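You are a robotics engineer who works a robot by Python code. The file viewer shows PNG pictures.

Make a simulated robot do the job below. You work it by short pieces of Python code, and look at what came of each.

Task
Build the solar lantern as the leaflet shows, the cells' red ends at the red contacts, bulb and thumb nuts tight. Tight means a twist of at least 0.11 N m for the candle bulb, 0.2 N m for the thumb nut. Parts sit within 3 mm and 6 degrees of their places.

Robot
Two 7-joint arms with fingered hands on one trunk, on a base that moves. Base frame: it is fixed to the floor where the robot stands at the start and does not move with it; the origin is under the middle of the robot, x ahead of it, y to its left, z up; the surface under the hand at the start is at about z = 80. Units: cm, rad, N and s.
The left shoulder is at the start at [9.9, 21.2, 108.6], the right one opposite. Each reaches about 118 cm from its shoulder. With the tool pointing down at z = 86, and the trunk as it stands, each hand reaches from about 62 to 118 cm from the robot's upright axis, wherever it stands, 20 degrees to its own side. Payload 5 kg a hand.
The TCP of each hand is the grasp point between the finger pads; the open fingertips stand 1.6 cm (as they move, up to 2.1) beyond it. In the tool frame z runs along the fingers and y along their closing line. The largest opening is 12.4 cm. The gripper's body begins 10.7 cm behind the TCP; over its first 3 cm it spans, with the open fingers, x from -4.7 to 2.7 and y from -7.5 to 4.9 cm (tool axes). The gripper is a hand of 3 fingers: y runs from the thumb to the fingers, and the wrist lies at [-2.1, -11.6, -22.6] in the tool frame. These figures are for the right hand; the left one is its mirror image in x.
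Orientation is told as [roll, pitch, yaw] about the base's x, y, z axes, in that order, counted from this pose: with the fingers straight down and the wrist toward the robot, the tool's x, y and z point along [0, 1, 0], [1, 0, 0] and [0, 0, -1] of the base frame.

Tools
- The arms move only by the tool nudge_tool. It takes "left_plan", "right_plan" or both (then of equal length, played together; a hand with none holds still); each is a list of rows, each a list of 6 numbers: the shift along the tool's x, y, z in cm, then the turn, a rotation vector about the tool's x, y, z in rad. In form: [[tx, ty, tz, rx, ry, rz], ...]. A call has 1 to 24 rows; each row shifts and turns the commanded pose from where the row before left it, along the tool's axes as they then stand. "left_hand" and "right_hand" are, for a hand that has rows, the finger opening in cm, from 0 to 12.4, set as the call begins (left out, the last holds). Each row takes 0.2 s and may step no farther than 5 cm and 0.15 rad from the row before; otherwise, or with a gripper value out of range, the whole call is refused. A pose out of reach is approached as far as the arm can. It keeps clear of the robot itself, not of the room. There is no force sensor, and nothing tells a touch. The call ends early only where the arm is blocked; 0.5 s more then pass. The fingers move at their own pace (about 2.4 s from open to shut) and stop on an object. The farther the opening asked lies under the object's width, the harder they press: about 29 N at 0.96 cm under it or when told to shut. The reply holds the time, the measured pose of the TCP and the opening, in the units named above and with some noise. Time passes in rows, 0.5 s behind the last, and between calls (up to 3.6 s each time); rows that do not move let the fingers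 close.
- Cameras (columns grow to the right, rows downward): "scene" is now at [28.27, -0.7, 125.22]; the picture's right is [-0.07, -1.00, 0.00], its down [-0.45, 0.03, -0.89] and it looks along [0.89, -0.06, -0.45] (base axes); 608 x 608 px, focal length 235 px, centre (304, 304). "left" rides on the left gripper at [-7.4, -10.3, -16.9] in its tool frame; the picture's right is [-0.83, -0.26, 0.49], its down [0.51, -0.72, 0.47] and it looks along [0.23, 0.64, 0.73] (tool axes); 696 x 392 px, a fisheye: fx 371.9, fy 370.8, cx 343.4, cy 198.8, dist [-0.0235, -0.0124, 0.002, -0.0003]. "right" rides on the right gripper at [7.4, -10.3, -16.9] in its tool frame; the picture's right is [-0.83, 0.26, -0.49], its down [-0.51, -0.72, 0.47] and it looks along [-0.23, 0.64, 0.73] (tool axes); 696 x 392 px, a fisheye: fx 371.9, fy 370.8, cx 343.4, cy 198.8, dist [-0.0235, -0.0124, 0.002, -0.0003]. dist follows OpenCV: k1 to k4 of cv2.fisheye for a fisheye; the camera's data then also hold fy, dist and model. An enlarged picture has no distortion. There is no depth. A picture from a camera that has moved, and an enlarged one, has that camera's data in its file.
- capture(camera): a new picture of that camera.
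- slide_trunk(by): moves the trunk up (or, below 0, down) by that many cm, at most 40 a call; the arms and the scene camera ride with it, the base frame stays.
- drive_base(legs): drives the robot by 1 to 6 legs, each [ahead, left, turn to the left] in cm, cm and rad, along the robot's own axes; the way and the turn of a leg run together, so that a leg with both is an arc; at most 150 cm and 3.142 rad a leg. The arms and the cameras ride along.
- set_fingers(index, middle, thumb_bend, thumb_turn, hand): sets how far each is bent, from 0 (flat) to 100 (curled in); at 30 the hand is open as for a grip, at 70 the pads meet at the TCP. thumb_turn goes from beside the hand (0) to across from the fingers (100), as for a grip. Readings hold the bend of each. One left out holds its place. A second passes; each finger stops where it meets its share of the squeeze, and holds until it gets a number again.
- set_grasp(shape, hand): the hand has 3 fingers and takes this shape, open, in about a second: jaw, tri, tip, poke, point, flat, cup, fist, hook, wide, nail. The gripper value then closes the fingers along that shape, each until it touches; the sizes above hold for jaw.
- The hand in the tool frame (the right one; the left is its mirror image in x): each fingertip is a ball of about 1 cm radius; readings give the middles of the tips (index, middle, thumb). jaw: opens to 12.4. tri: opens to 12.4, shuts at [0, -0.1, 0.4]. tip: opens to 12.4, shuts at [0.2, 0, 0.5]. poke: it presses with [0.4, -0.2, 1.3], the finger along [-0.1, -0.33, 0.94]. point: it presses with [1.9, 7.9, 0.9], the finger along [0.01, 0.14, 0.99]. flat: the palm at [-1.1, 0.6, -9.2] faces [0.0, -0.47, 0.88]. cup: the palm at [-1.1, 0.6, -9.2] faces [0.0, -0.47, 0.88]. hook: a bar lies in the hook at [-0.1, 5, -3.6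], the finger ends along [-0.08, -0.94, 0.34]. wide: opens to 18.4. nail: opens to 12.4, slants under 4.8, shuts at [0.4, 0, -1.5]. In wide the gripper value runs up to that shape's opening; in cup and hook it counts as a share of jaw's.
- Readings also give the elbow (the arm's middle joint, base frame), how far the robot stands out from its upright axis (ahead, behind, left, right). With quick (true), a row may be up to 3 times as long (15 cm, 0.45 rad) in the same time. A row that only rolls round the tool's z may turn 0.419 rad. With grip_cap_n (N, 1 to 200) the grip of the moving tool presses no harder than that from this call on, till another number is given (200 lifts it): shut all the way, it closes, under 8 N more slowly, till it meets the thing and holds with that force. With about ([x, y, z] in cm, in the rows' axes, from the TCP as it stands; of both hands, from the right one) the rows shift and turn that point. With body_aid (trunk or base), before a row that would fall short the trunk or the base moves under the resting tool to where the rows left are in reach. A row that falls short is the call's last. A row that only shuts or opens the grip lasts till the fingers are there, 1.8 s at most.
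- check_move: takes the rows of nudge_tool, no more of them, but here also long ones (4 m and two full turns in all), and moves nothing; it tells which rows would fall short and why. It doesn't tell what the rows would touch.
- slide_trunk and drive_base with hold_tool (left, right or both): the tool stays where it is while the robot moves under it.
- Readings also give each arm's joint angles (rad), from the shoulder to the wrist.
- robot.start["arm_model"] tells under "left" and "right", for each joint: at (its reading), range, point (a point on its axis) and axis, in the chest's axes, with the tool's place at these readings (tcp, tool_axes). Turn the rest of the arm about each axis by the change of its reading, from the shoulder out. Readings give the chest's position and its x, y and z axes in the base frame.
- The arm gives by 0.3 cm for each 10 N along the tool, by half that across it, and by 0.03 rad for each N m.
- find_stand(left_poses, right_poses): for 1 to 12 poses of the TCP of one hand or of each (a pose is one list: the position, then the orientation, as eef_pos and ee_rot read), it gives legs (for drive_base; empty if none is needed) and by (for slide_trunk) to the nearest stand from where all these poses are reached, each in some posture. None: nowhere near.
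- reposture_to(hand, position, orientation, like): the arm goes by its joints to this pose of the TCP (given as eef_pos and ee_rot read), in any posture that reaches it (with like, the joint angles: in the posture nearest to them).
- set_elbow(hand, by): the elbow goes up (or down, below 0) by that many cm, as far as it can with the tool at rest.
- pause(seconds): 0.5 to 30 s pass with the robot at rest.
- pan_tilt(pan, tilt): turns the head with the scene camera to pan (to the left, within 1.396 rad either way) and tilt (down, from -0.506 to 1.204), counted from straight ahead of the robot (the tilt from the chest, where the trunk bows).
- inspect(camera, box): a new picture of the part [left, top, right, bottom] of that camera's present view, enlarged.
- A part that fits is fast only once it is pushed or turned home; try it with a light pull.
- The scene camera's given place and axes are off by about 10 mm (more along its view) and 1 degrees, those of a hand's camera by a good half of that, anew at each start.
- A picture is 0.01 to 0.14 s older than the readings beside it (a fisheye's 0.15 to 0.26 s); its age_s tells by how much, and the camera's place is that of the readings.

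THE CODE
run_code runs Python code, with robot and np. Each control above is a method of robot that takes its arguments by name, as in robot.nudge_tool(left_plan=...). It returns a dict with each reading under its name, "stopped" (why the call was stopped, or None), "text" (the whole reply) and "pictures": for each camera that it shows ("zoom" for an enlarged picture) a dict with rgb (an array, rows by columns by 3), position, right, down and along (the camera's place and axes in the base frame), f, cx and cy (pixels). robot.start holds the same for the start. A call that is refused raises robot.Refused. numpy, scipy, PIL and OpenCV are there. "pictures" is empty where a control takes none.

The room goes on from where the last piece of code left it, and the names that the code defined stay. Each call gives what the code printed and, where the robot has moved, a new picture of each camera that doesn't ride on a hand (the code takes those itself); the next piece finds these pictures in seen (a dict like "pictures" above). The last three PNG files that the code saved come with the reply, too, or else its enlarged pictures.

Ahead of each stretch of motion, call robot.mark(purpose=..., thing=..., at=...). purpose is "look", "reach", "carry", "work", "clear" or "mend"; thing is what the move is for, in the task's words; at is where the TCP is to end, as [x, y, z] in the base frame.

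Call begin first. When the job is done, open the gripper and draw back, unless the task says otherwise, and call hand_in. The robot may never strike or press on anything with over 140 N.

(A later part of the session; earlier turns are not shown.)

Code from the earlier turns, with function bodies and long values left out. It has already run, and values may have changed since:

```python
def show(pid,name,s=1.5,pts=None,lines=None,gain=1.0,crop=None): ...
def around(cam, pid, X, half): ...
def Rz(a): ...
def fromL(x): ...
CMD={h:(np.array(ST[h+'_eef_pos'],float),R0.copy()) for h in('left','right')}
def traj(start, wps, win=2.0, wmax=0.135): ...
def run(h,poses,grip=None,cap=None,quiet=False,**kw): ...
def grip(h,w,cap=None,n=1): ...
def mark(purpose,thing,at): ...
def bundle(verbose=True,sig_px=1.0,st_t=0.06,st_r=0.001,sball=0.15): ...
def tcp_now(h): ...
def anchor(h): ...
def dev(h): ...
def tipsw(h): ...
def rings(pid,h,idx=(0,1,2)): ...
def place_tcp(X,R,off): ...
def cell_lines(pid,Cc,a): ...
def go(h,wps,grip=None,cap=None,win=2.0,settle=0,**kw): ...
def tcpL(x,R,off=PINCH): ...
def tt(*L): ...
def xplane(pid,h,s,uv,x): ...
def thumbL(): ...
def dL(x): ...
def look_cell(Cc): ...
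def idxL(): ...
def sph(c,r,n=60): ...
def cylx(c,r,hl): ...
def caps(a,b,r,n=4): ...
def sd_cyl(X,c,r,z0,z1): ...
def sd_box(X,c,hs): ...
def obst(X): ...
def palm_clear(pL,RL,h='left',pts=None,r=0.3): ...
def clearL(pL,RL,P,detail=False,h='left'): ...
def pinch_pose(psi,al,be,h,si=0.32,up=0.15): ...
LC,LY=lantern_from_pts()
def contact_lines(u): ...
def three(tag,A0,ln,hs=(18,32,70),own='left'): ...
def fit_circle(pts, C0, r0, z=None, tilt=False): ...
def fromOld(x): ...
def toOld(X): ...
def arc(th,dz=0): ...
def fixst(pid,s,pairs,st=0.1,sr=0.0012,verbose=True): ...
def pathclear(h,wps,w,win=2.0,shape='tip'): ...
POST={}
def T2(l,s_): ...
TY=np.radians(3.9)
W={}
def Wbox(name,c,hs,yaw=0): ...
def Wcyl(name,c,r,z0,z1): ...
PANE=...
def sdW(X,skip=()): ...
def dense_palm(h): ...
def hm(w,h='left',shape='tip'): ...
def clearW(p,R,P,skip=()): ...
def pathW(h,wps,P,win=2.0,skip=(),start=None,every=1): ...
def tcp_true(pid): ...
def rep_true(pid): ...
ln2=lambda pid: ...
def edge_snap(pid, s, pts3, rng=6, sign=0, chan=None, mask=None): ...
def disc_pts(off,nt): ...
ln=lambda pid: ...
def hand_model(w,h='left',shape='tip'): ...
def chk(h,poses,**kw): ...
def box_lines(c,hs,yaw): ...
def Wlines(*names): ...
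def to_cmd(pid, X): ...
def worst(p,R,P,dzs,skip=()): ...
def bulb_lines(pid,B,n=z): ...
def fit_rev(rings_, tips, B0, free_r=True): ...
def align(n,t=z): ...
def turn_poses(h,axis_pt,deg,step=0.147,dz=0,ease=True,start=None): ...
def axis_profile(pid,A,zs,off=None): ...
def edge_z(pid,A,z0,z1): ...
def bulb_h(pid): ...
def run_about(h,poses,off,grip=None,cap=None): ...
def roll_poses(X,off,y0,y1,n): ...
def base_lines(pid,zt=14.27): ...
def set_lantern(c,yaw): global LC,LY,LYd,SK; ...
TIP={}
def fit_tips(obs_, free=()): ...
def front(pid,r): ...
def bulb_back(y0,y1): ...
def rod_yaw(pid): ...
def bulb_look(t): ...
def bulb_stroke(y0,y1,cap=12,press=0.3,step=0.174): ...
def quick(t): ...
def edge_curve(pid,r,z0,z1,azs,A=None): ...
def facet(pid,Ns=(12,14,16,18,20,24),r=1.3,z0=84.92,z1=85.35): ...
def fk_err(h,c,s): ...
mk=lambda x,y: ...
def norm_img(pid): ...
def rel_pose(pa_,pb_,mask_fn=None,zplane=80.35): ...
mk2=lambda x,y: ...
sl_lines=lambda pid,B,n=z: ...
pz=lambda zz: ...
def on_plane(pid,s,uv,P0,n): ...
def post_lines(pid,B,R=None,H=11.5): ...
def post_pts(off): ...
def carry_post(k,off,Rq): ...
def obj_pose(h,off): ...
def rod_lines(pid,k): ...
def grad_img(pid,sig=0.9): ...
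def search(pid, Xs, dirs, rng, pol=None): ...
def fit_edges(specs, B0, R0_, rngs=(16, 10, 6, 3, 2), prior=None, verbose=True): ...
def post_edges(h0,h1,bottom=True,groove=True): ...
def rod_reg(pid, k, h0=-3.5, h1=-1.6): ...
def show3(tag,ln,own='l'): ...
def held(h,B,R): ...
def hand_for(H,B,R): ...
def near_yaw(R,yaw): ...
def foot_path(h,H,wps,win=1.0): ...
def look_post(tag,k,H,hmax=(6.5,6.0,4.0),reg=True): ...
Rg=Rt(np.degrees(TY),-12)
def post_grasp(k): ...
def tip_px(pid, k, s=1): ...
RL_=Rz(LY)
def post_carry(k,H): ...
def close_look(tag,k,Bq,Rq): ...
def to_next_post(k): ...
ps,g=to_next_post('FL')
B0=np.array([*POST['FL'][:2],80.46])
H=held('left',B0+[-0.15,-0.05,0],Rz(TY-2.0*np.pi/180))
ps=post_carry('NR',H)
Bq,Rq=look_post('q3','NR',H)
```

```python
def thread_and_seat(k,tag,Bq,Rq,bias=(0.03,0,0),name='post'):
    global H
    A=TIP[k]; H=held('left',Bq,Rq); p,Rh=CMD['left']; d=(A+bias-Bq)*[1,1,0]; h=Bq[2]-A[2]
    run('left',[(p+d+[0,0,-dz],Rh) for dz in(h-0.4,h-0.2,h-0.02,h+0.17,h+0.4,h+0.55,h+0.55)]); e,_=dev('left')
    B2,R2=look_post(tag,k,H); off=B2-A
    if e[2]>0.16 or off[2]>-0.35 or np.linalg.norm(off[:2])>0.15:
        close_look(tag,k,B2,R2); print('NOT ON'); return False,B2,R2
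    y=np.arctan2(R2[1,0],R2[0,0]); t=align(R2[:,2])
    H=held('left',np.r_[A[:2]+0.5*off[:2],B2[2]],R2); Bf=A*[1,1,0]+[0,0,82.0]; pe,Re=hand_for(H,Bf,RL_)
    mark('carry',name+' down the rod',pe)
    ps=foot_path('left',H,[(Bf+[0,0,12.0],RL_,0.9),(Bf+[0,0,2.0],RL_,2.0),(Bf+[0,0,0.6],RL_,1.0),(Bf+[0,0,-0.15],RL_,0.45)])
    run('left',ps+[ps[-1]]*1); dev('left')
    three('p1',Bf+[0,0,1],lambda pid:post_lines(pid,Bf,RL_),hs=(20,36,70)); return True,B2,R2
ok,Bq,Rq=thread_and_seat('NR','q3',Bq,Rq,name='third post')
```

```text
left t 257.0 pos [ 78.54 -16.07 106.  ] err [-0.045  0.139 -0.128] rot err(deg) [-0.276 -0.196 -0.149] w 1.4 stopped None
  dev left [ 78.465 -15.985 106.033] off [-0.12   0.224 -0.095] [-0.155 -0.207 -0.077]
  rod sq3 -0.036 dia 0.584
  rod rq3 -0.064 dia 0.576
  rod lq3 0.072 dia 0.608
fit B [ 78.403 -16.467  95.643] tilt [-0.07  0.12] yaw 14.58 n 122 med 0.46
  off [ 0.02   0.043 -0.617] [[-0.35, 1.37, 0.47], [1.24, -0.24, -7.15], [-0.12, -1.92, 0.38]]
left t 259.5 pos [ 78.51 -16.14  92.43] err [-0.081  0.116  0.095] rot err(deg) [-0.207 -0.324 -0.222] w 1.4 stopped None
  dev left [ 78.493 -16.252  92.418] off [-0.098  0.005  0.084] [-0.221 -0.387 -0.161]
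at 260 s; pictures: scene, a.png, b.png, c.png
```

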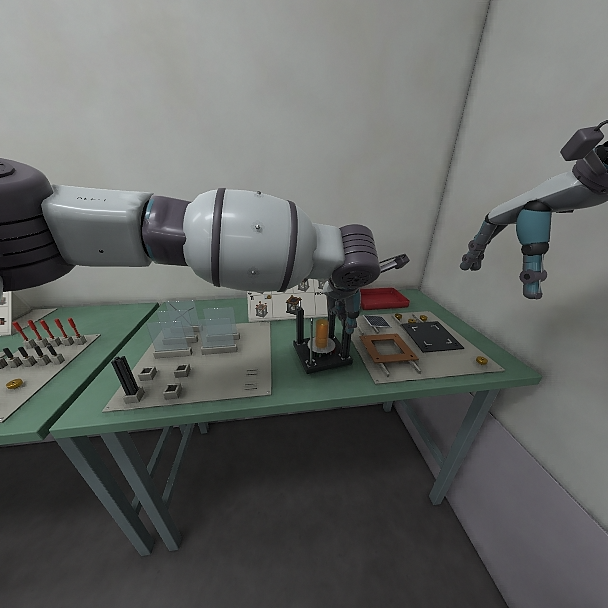

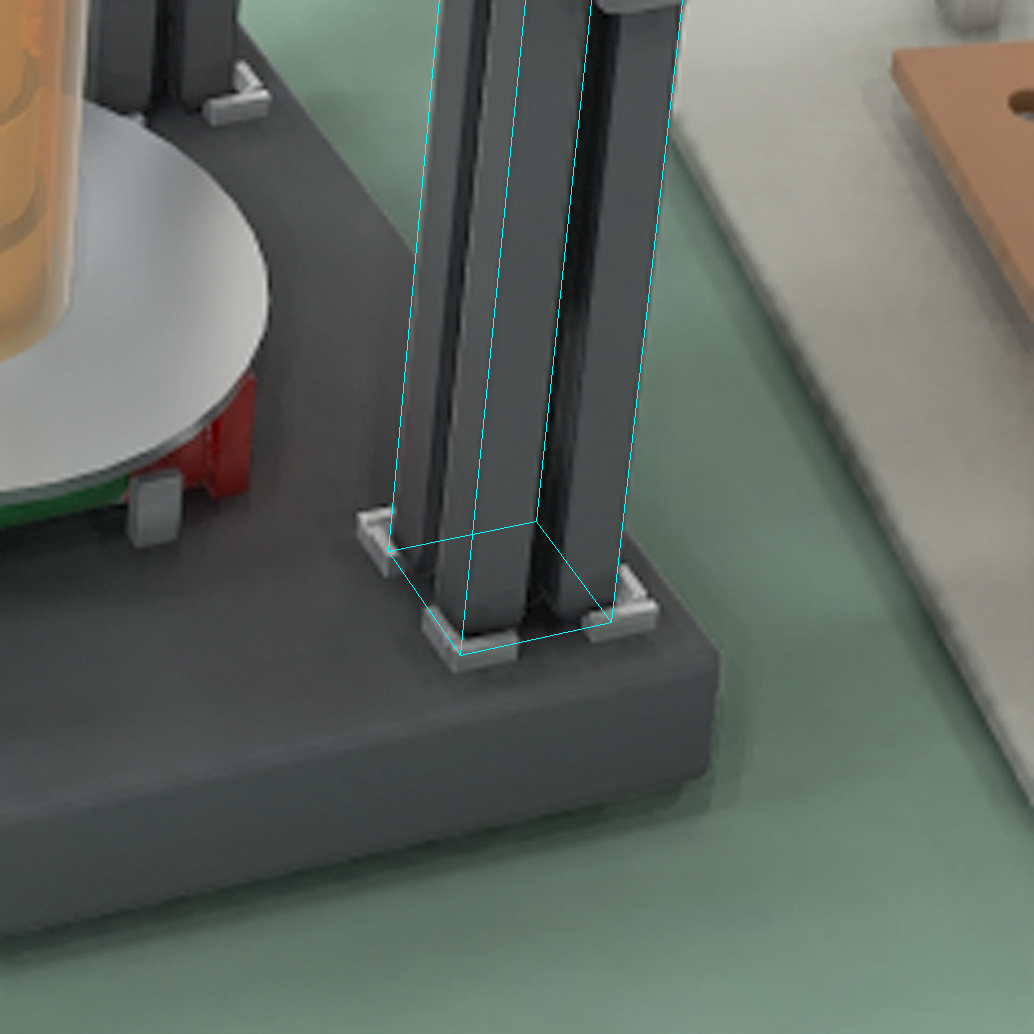

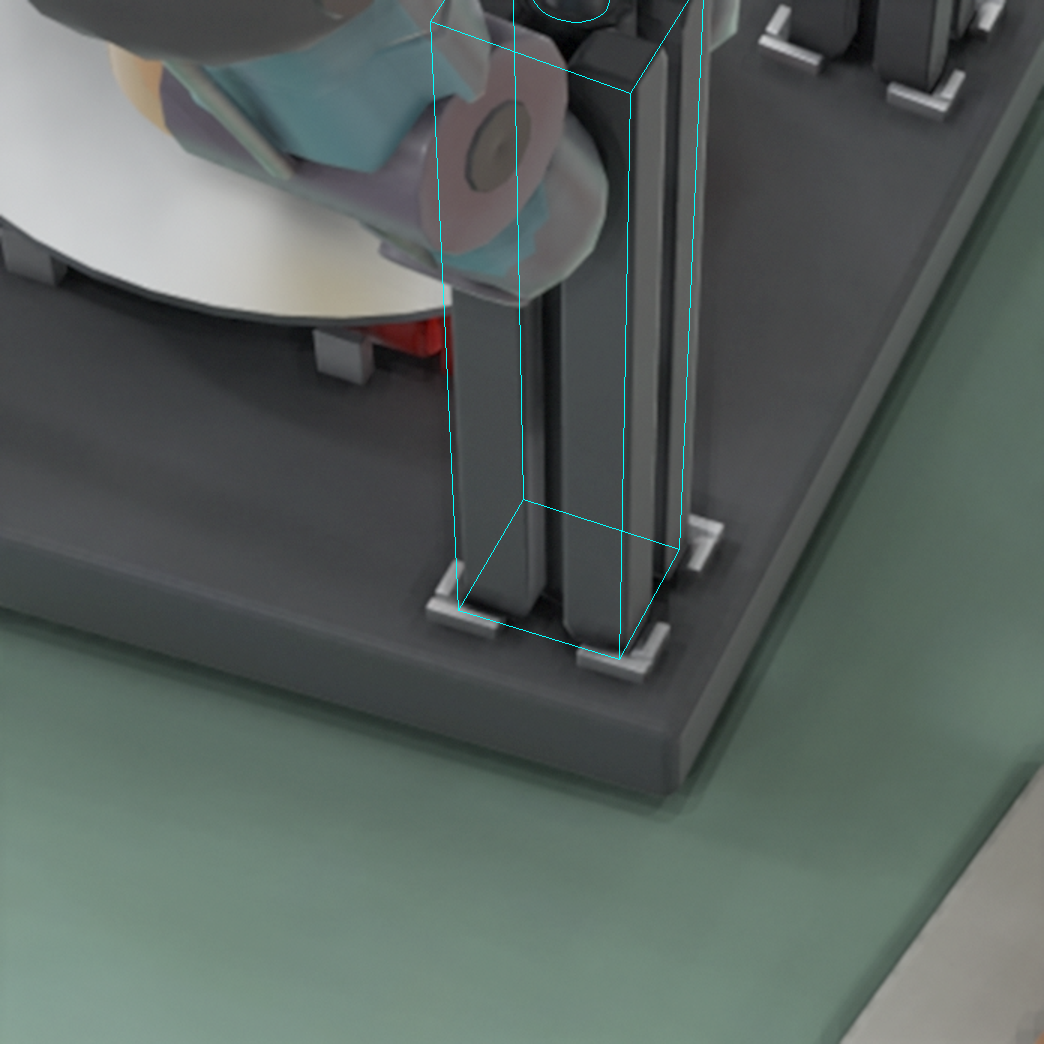

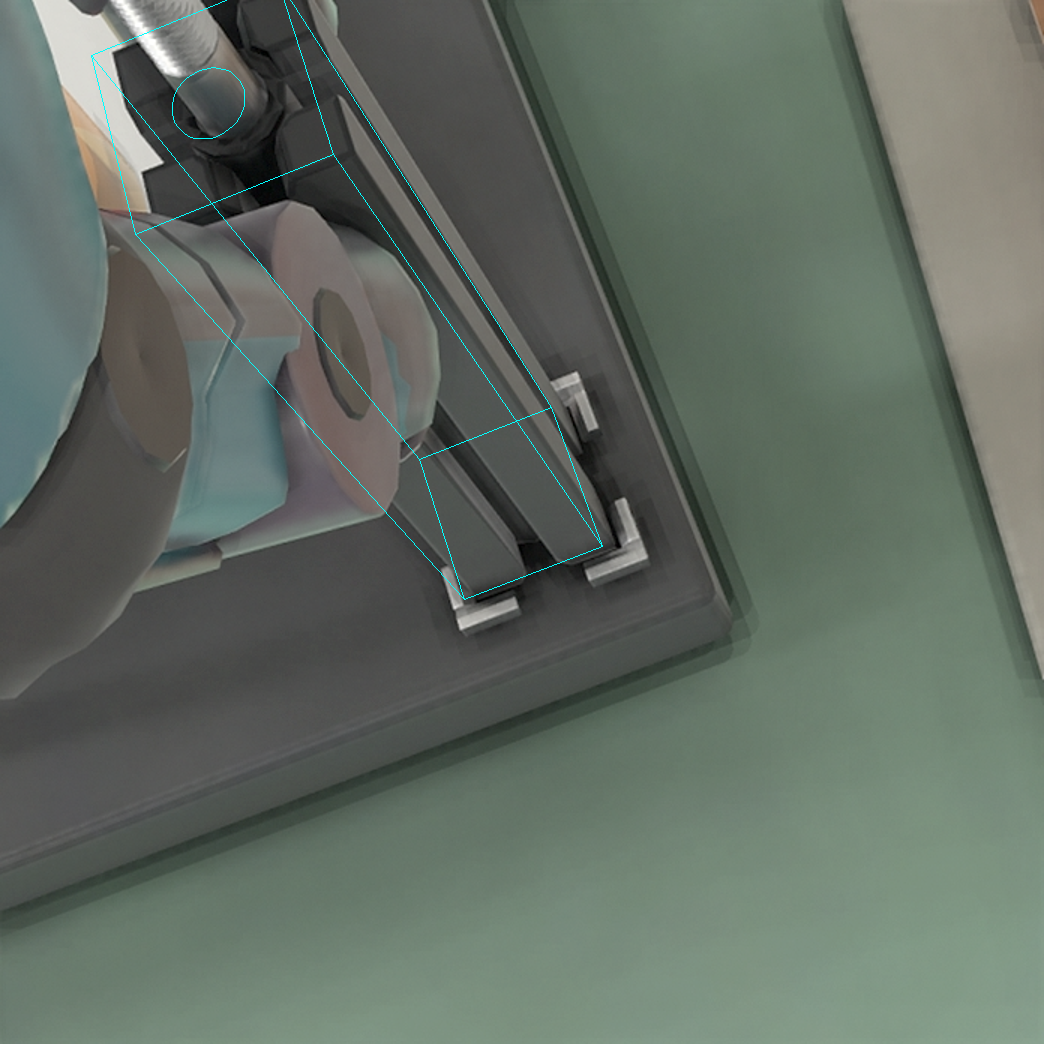

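```python
Wbox('pNR',[*TIP['NR'][:2],87.75],[0.9,0.9,5.75],LY)
ps,g=to_next_post('NL')
B0=np.array([*POST['NL'][:2],80.46]); around('scene','sg2',B0+[0,0,8],34)
Bt,Rt_=fit_edges([('sg2',post_edges(2.5,11,bottom=False))],B0,Rz(TY),rngs=(6,3,2)); print(B0)
assert np.linalg.norm(Bt-B0)<0.25
r=chk('left',ps)
mark('clear','third post',CMD['left'][0]+[0,0,8])
run('left',[CMD['left']],grip=3.6,quiet=True)
mark('reach','fourth post',g)
run('left',ps)
grip('left',0,cap=16,n=1)
around('left','lg2',B0+[0,0,8],130); show('lg2','c.png',s=1.5,gain=1.4,lines=post_lines('lg2',B0))
around('scene','sL',fromL([0,0,7]),42); show('sL','a.png',s=1.7,gain=1.4,lines=base_lines('sL'))
around('right','rL',fromL([0,0,7]),75); show('rL','b.png',s=1.5,gain=1.4,lines=base_lines('rL'))
```

```text
19 [0.58, 0.61, 1.2, 3.02, 4.02, 2.99, 5.78, 9.97, 11.77, 10.7, 10.95, 11.32, 8.7, 5.41, 2.86, 1.32, 0.77, 0.77, 0.77]
fit B [68.621 35.179 80.458] tilt [-0.25 -0.21] yaw 4.41 n 44 med 0.06
[68.54  35.108 80.46 ]
every row is in reach
left fingertips at the last pose, as now bent (base frame): [[69.9, 35.1, 90.5], [68.1, 38.0, 97.6], [66.7, 35.1, 90.6]]
left t 265.4 pos [68.61 35.32 90.66] err [ 0.017  0.1   -0.299] rot err(deg) [ 0.204 -0.101 -0.118] w 3.69 stopped None
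left t 266.9 pos [68.62 35.33 90.65] err [ 0.027  0.11  -0.309] rot err(deg) [ 0.201 -0.044  0.054] w 1.63 stopped None
  tips [[-0.31, 1.42, 0.51], [1.32, -0.51, -5.99], [-0.05, -1.8, 0.3]] bend [67.0, 95.0, 64.0, 100.0]
at 267 s; pictures: scene, c.png, a.png, b.png
```

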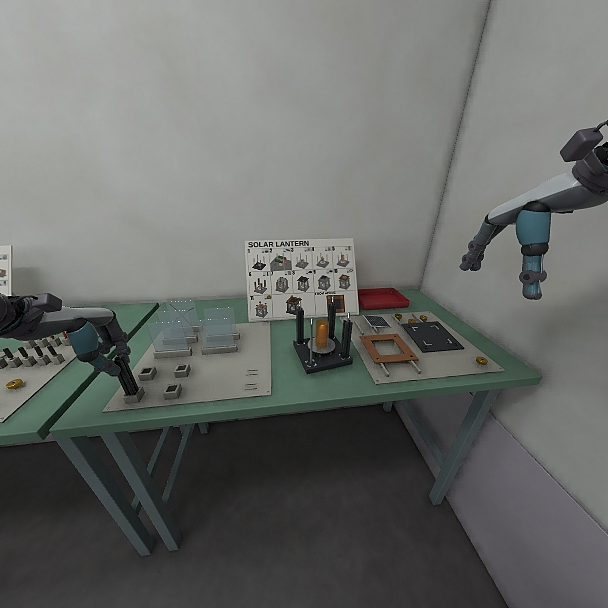

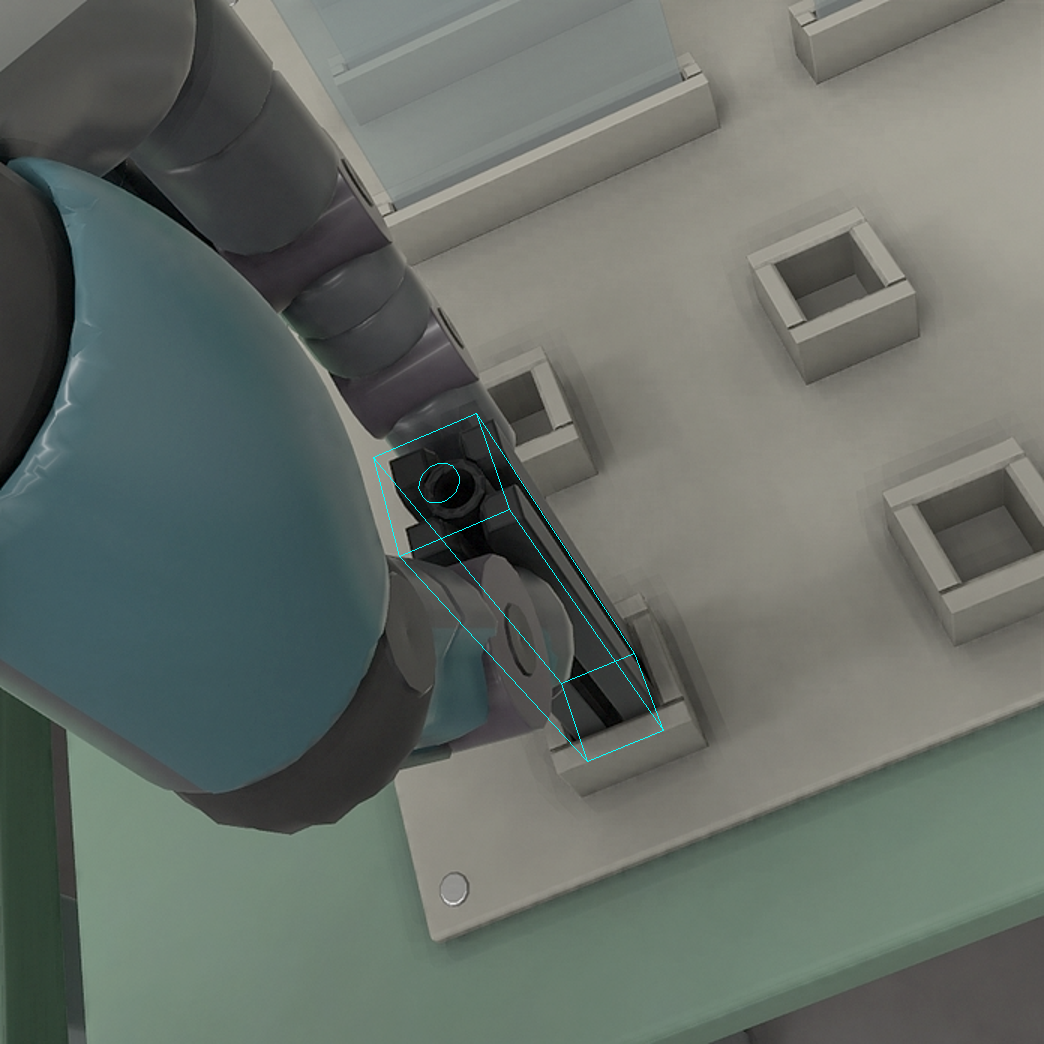

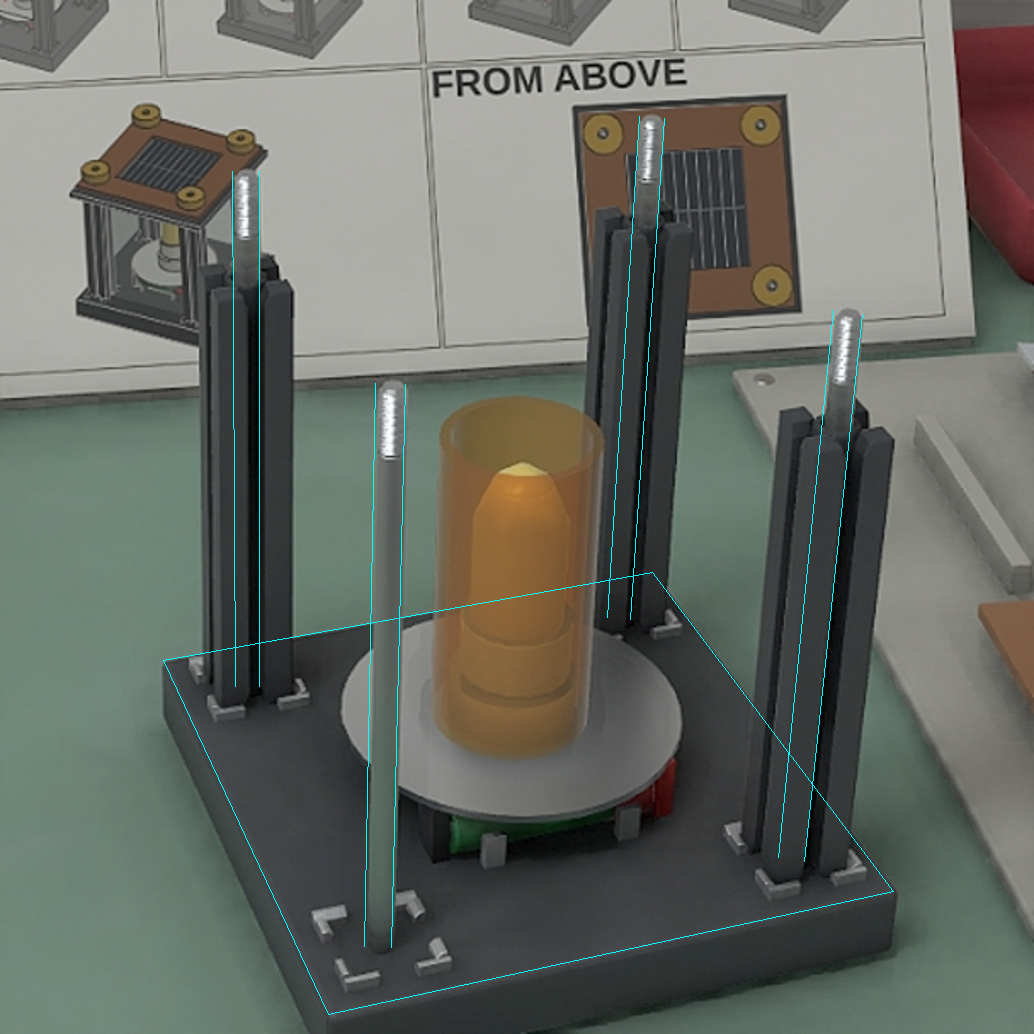

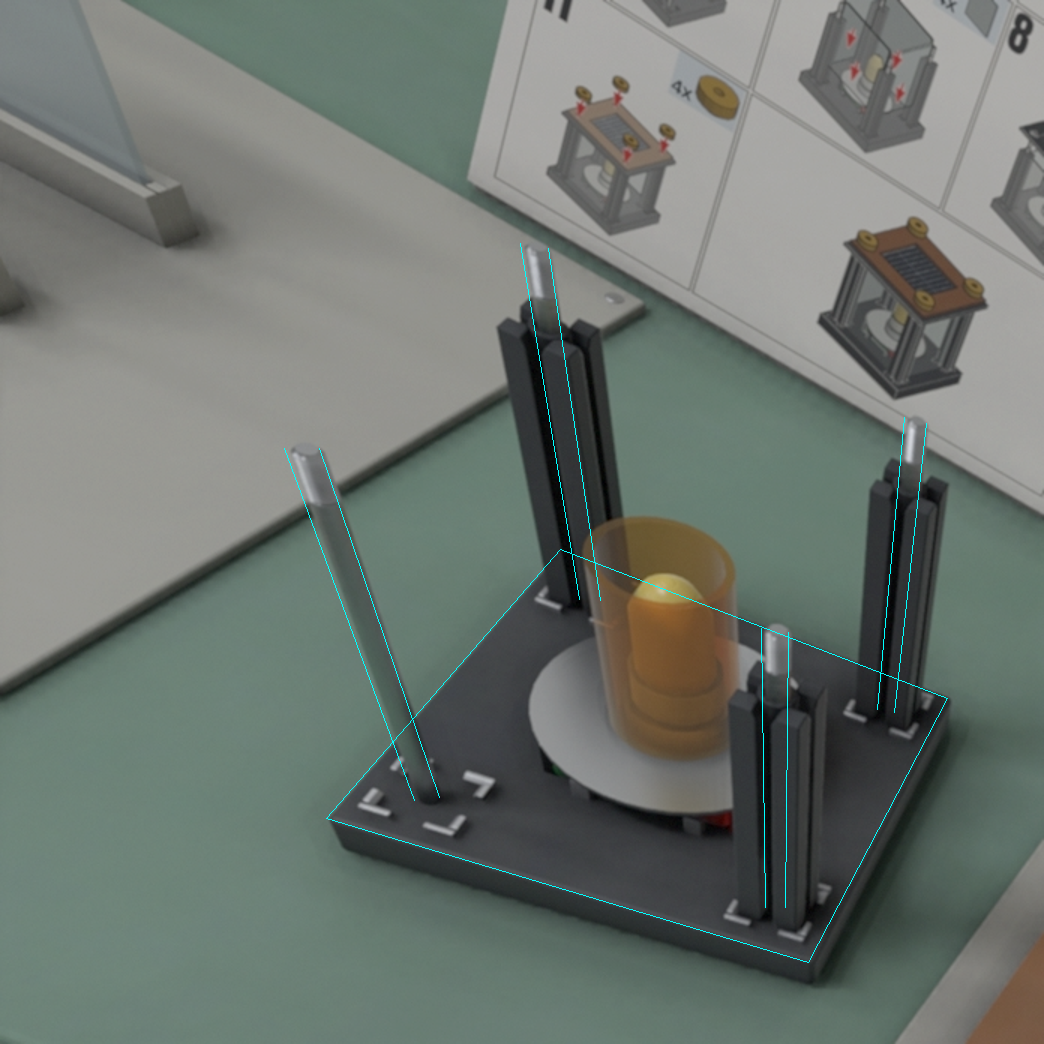

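```python
W.pop('postNL')
H=held('left',B0+[-0.15,-0.12,0.05],Rz(TY-1.5*np.pi/180))
ps=post_carry('NL',H); A=TIP['NL']
mark('carry','fourth post to near left rod',ps[-1][0])
run('left',ps+[ps[-1]]*2)
Bq,Rq=look_post('q4','NL',H); close_look('q4','NL',Bq,Rq)
```

```text
18 [10.5, 10.81, 11.63, 12.93, 13.97, 13.93, 14.13, 14.35, 14.05, 13.59, 13.32, 13.49, 9.13, 4.93, 2.11, 1.34, 0.73, 0.51]
left t 271.1 pos [ 76.11  -6.5  107.22] err [-0.051  0.029 -0.039] rot err(deg) [ 0.044 -0.285 -0.05 ] w 1.59 stopped None
  rod sq4 -0.044 dia 0.576
  rod rq4 -0.048 dia 0.592
  rod lq4 -0.044 dia 0.616
fit B [76.13  -6.789 96.965] tilt [-0.35  0.06] yaw 13.36 n 117 med 0.31
  off [0.122 0.007 0.705] [[-0.25, 1.39, 0.44], [1.28, -0.26, -7.12], [-0.05, -1.8, 0.3]]
at 271 s; pictures: scene, c.png, a.png, b.png
```

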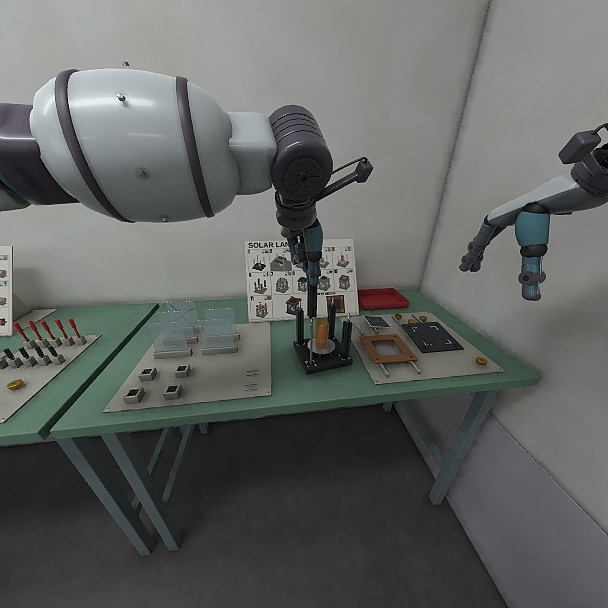

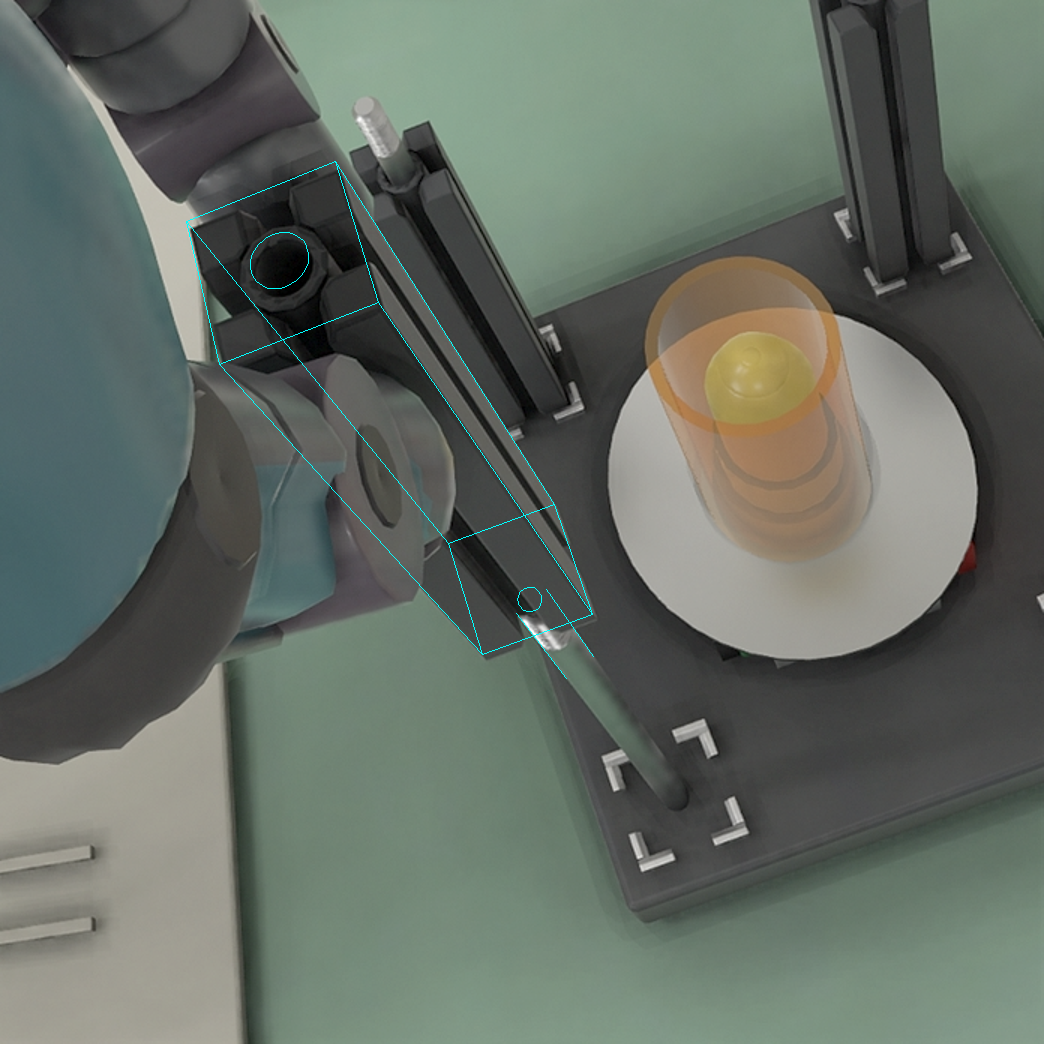

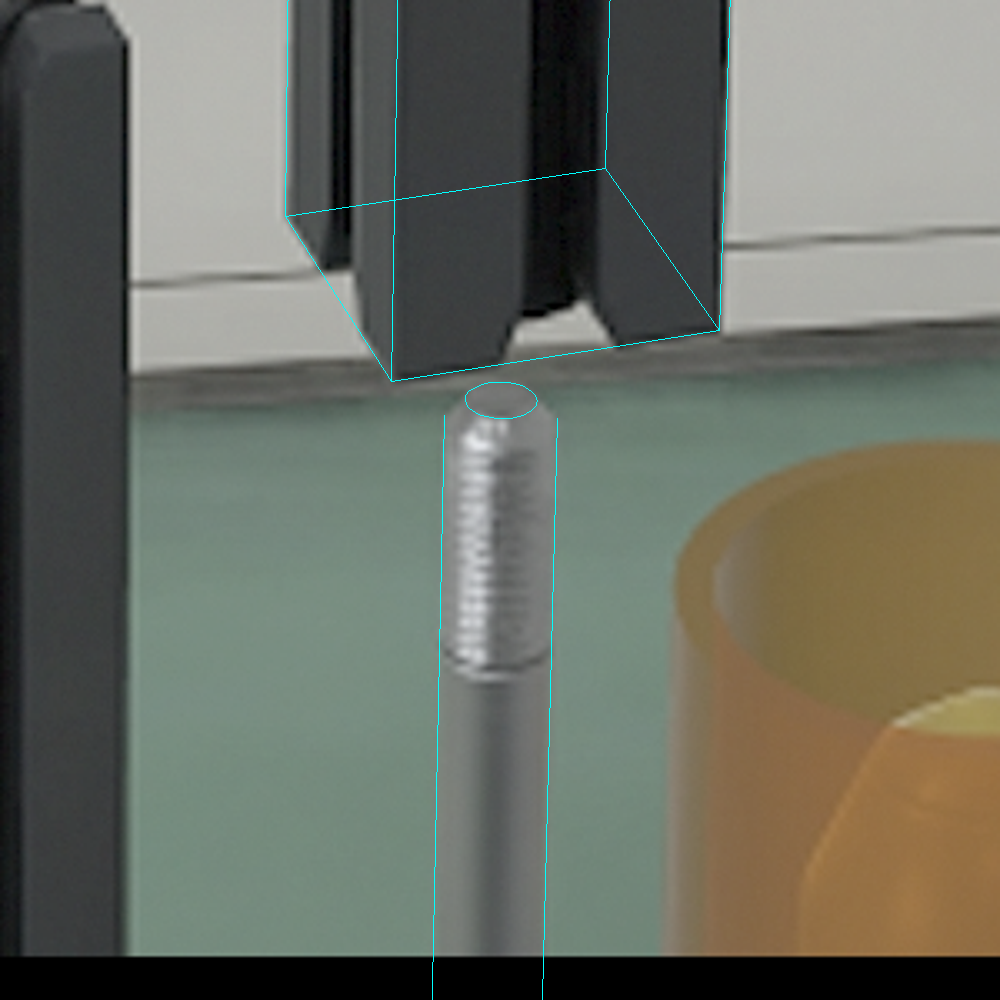

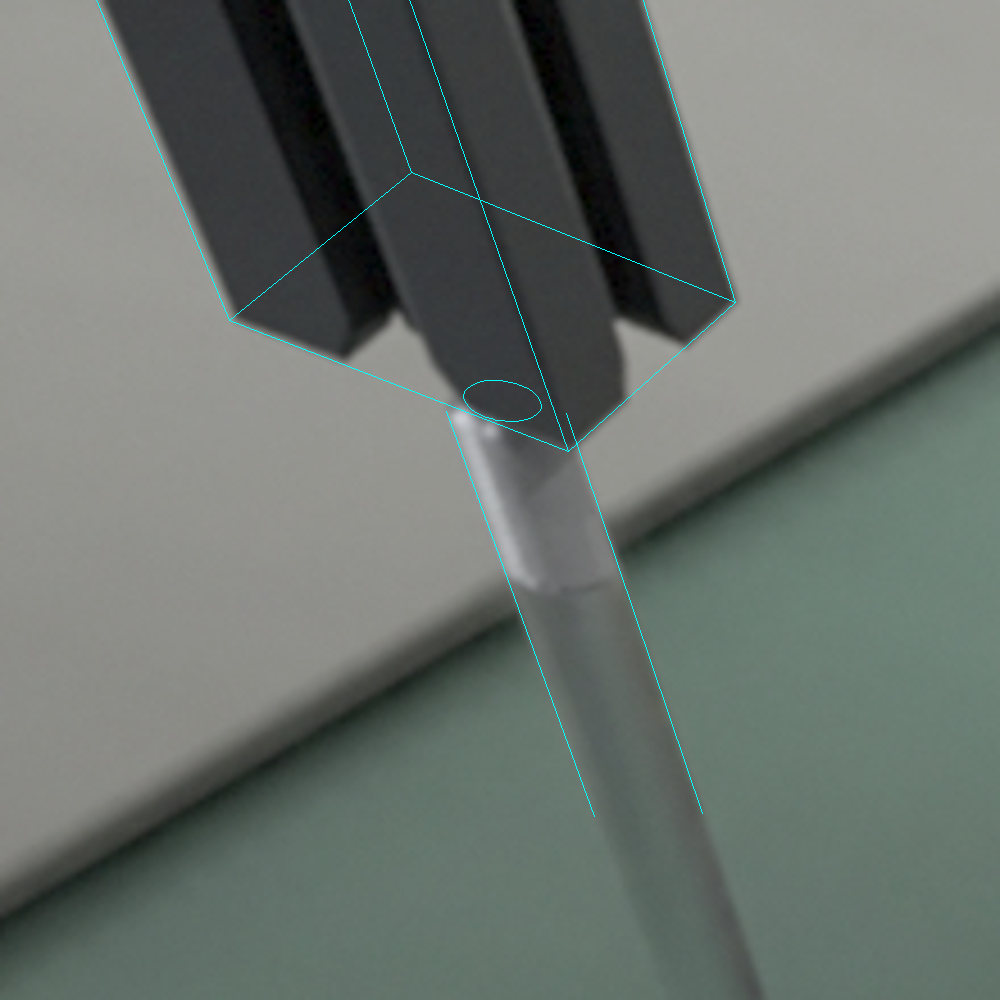

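```python
ok,Bq,Rq=thread_and_seat('NL','q4',Bq,Rq,bias=(0.02,0,0),name='fourth post')
```

```text
left t 272.6 pos [ 76.04  -6.42 105.86] err [-0.02   0.116 -0.144] rot err(deg) [ 0.044 -0.285 -0.05 ] w 1.59 stopped None
  dev left [ 75.982  -6.37  105.879] off [-0.078  0.166 -0.125] [-0.154 -0.239  0.002]
  rod sq4 -0.048 dia 0.576
  rod rq4 0.004 dia 0.6
  rod lq4 0.008 dia 0.608
fit B [76.012 -6.815 95.71 ] tilt [-0.31  0.27] yaw 13.15 n 116 med 0.25
  off [ 0.004 -0.019 -0.55 ] [[-0.25, 1.39, 0.44], [1.28, -0.26, -7.12], [-0.05, -1.8, 0.3]]
left t 275.1 pos [76.12 -6.41 92.18] err [0.008 0.165 0.035] rot err(deg) [ 0.054 -0.105 -0.117] w 1.57 stopped None
  dev left [76.092 -6.439 92.261] off [-0.02   0.135  0.116] [ 0.066 -0.22  -0.089]
at 275 s; pictures: scene, a.png, b.png, c.png
```

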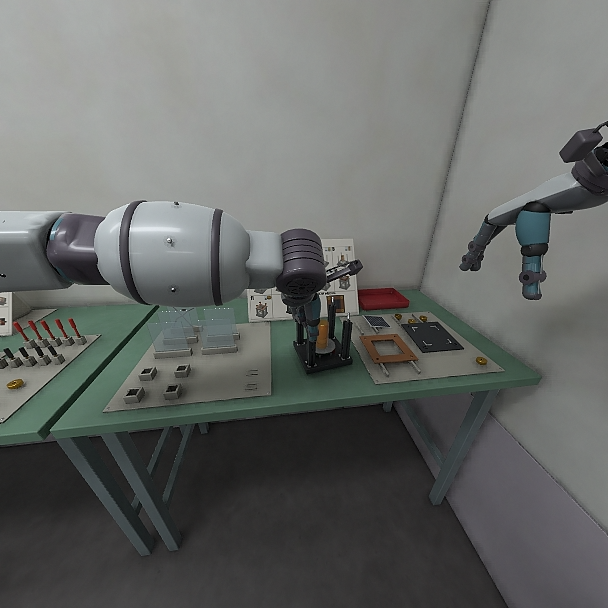

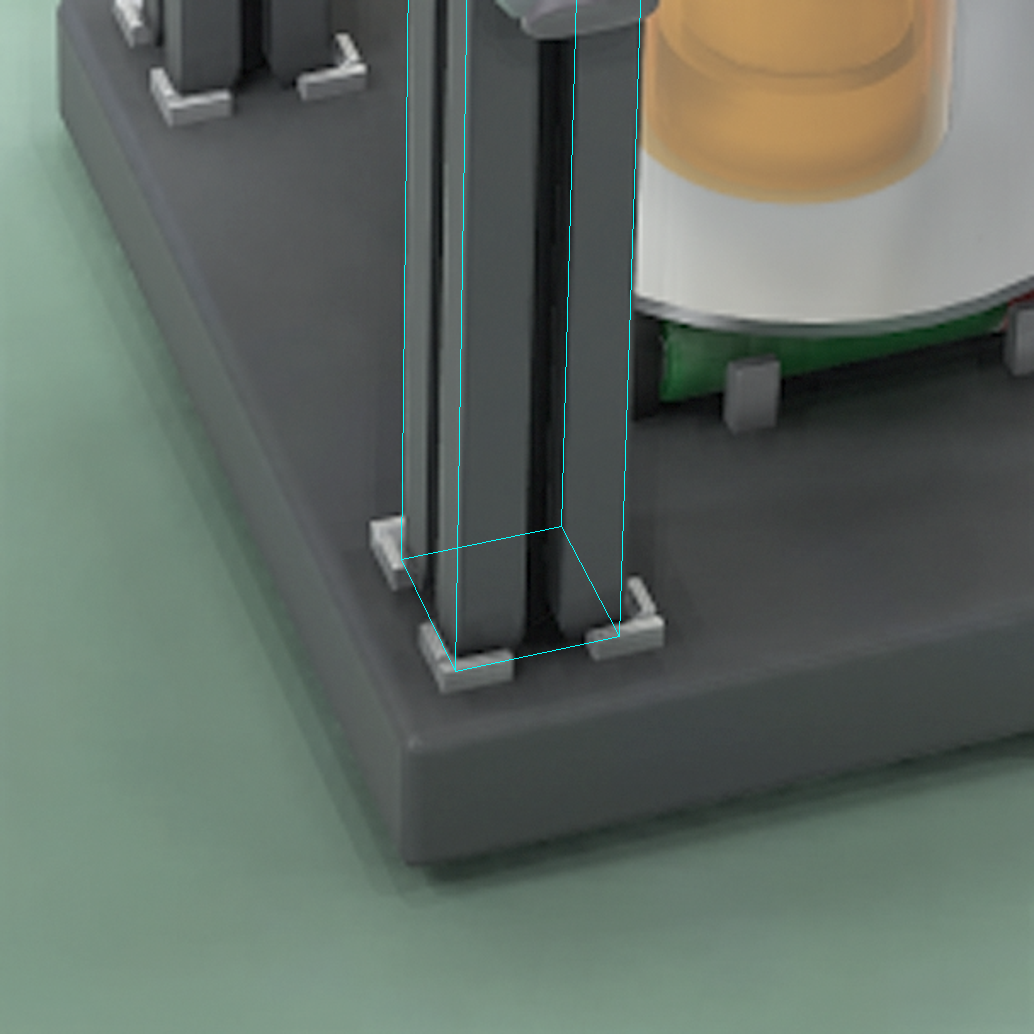

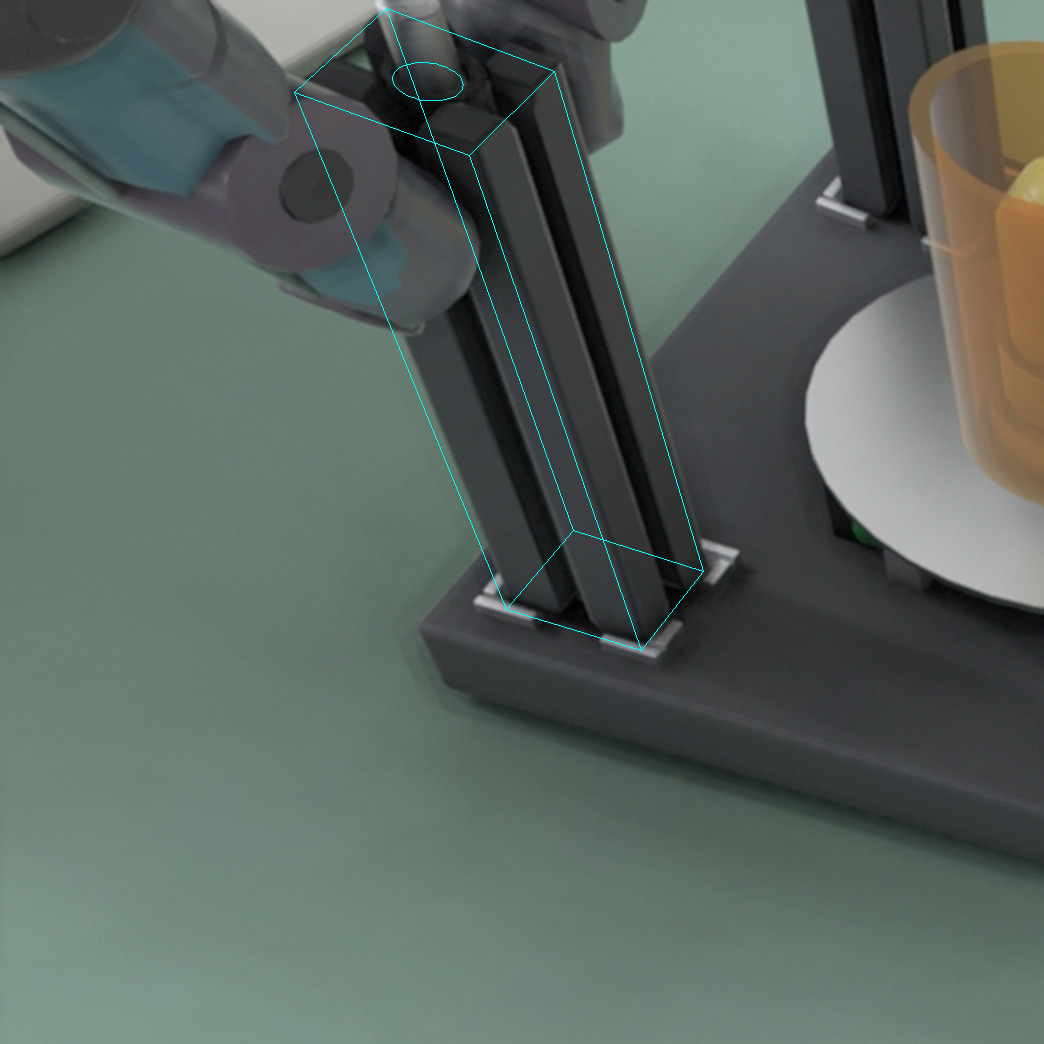

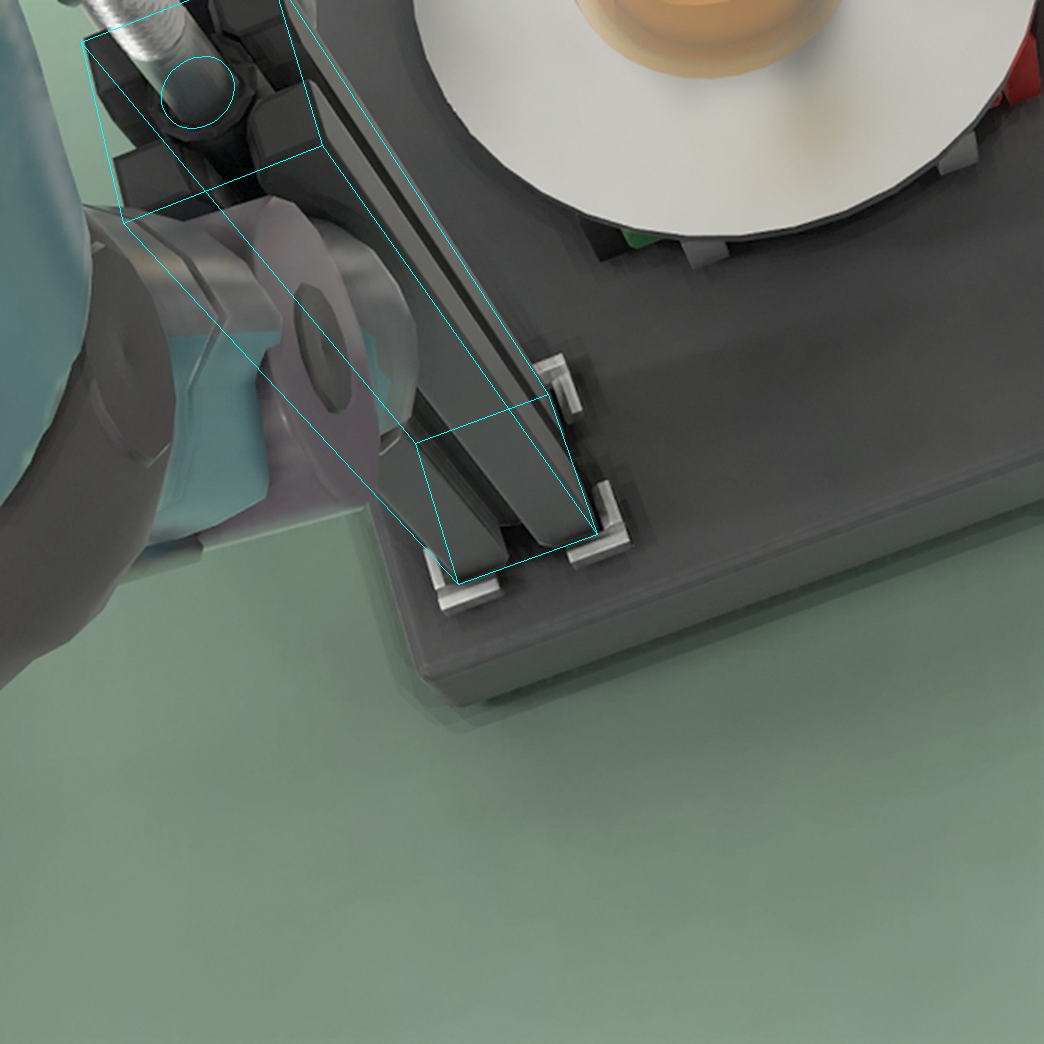

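```python
Wbox('pNL',[*TIP['NL'][:2],87.75],[0.9,0.9,5.75],LY)
print(PANE, W['paneR1'],W['holdR1'])
def pane_lines(B,R,w=8.85,h=11.4,t=0.3):
    # B bottom centre; R columns: normal, width, up
    P=lambda a,b,c:B+R@np.array([a*t/2,b*w/2,c*h])
    return [[P(a,-1,0),P(a,1,0),P(a,1,1),P(a,-1,1),P(a,-1,0)] for a in(-1,1)]
PB={k:np.array([v[0],v[1],80.46]) for k,v in PANE.items()}
around('scene','spR',[88,20,86],32); show('spR','a.png',s=1.7,gain=1.0,lines=pane_lines(PB['R1'],Rz(TY))[:1])
around('scene','spL',[90,33,86],36); show('spL','b.png',s=1.7,gain=1.0)
around('scene','slf',[103,5,92],22); show('slf','c.png',s=1.7)
```

```text
{'R1': array([84.67, 19.6 , 91.86]), 'R2': array([91.12, 20.03, 91.86]), 'L1': array([83.71, 32.63, 91.86]), 'L2': array([90.15, 33.06, 91.86]), 'L3': array([96.59, 33.5 , 91.86])} ('box', array([84.67, 19.6 , 86.2 ]), array([0.2 , 4.45, 5.7 ]), np.float64(0.06806784082777885)) ('box', array([84.67, 19.6 , 81.3 ]), array([0.75, 5.  , 0.9 ]), np.float64(0.06806784082777885))
at 275 s; pictures: a.png, b.png, c.png
```

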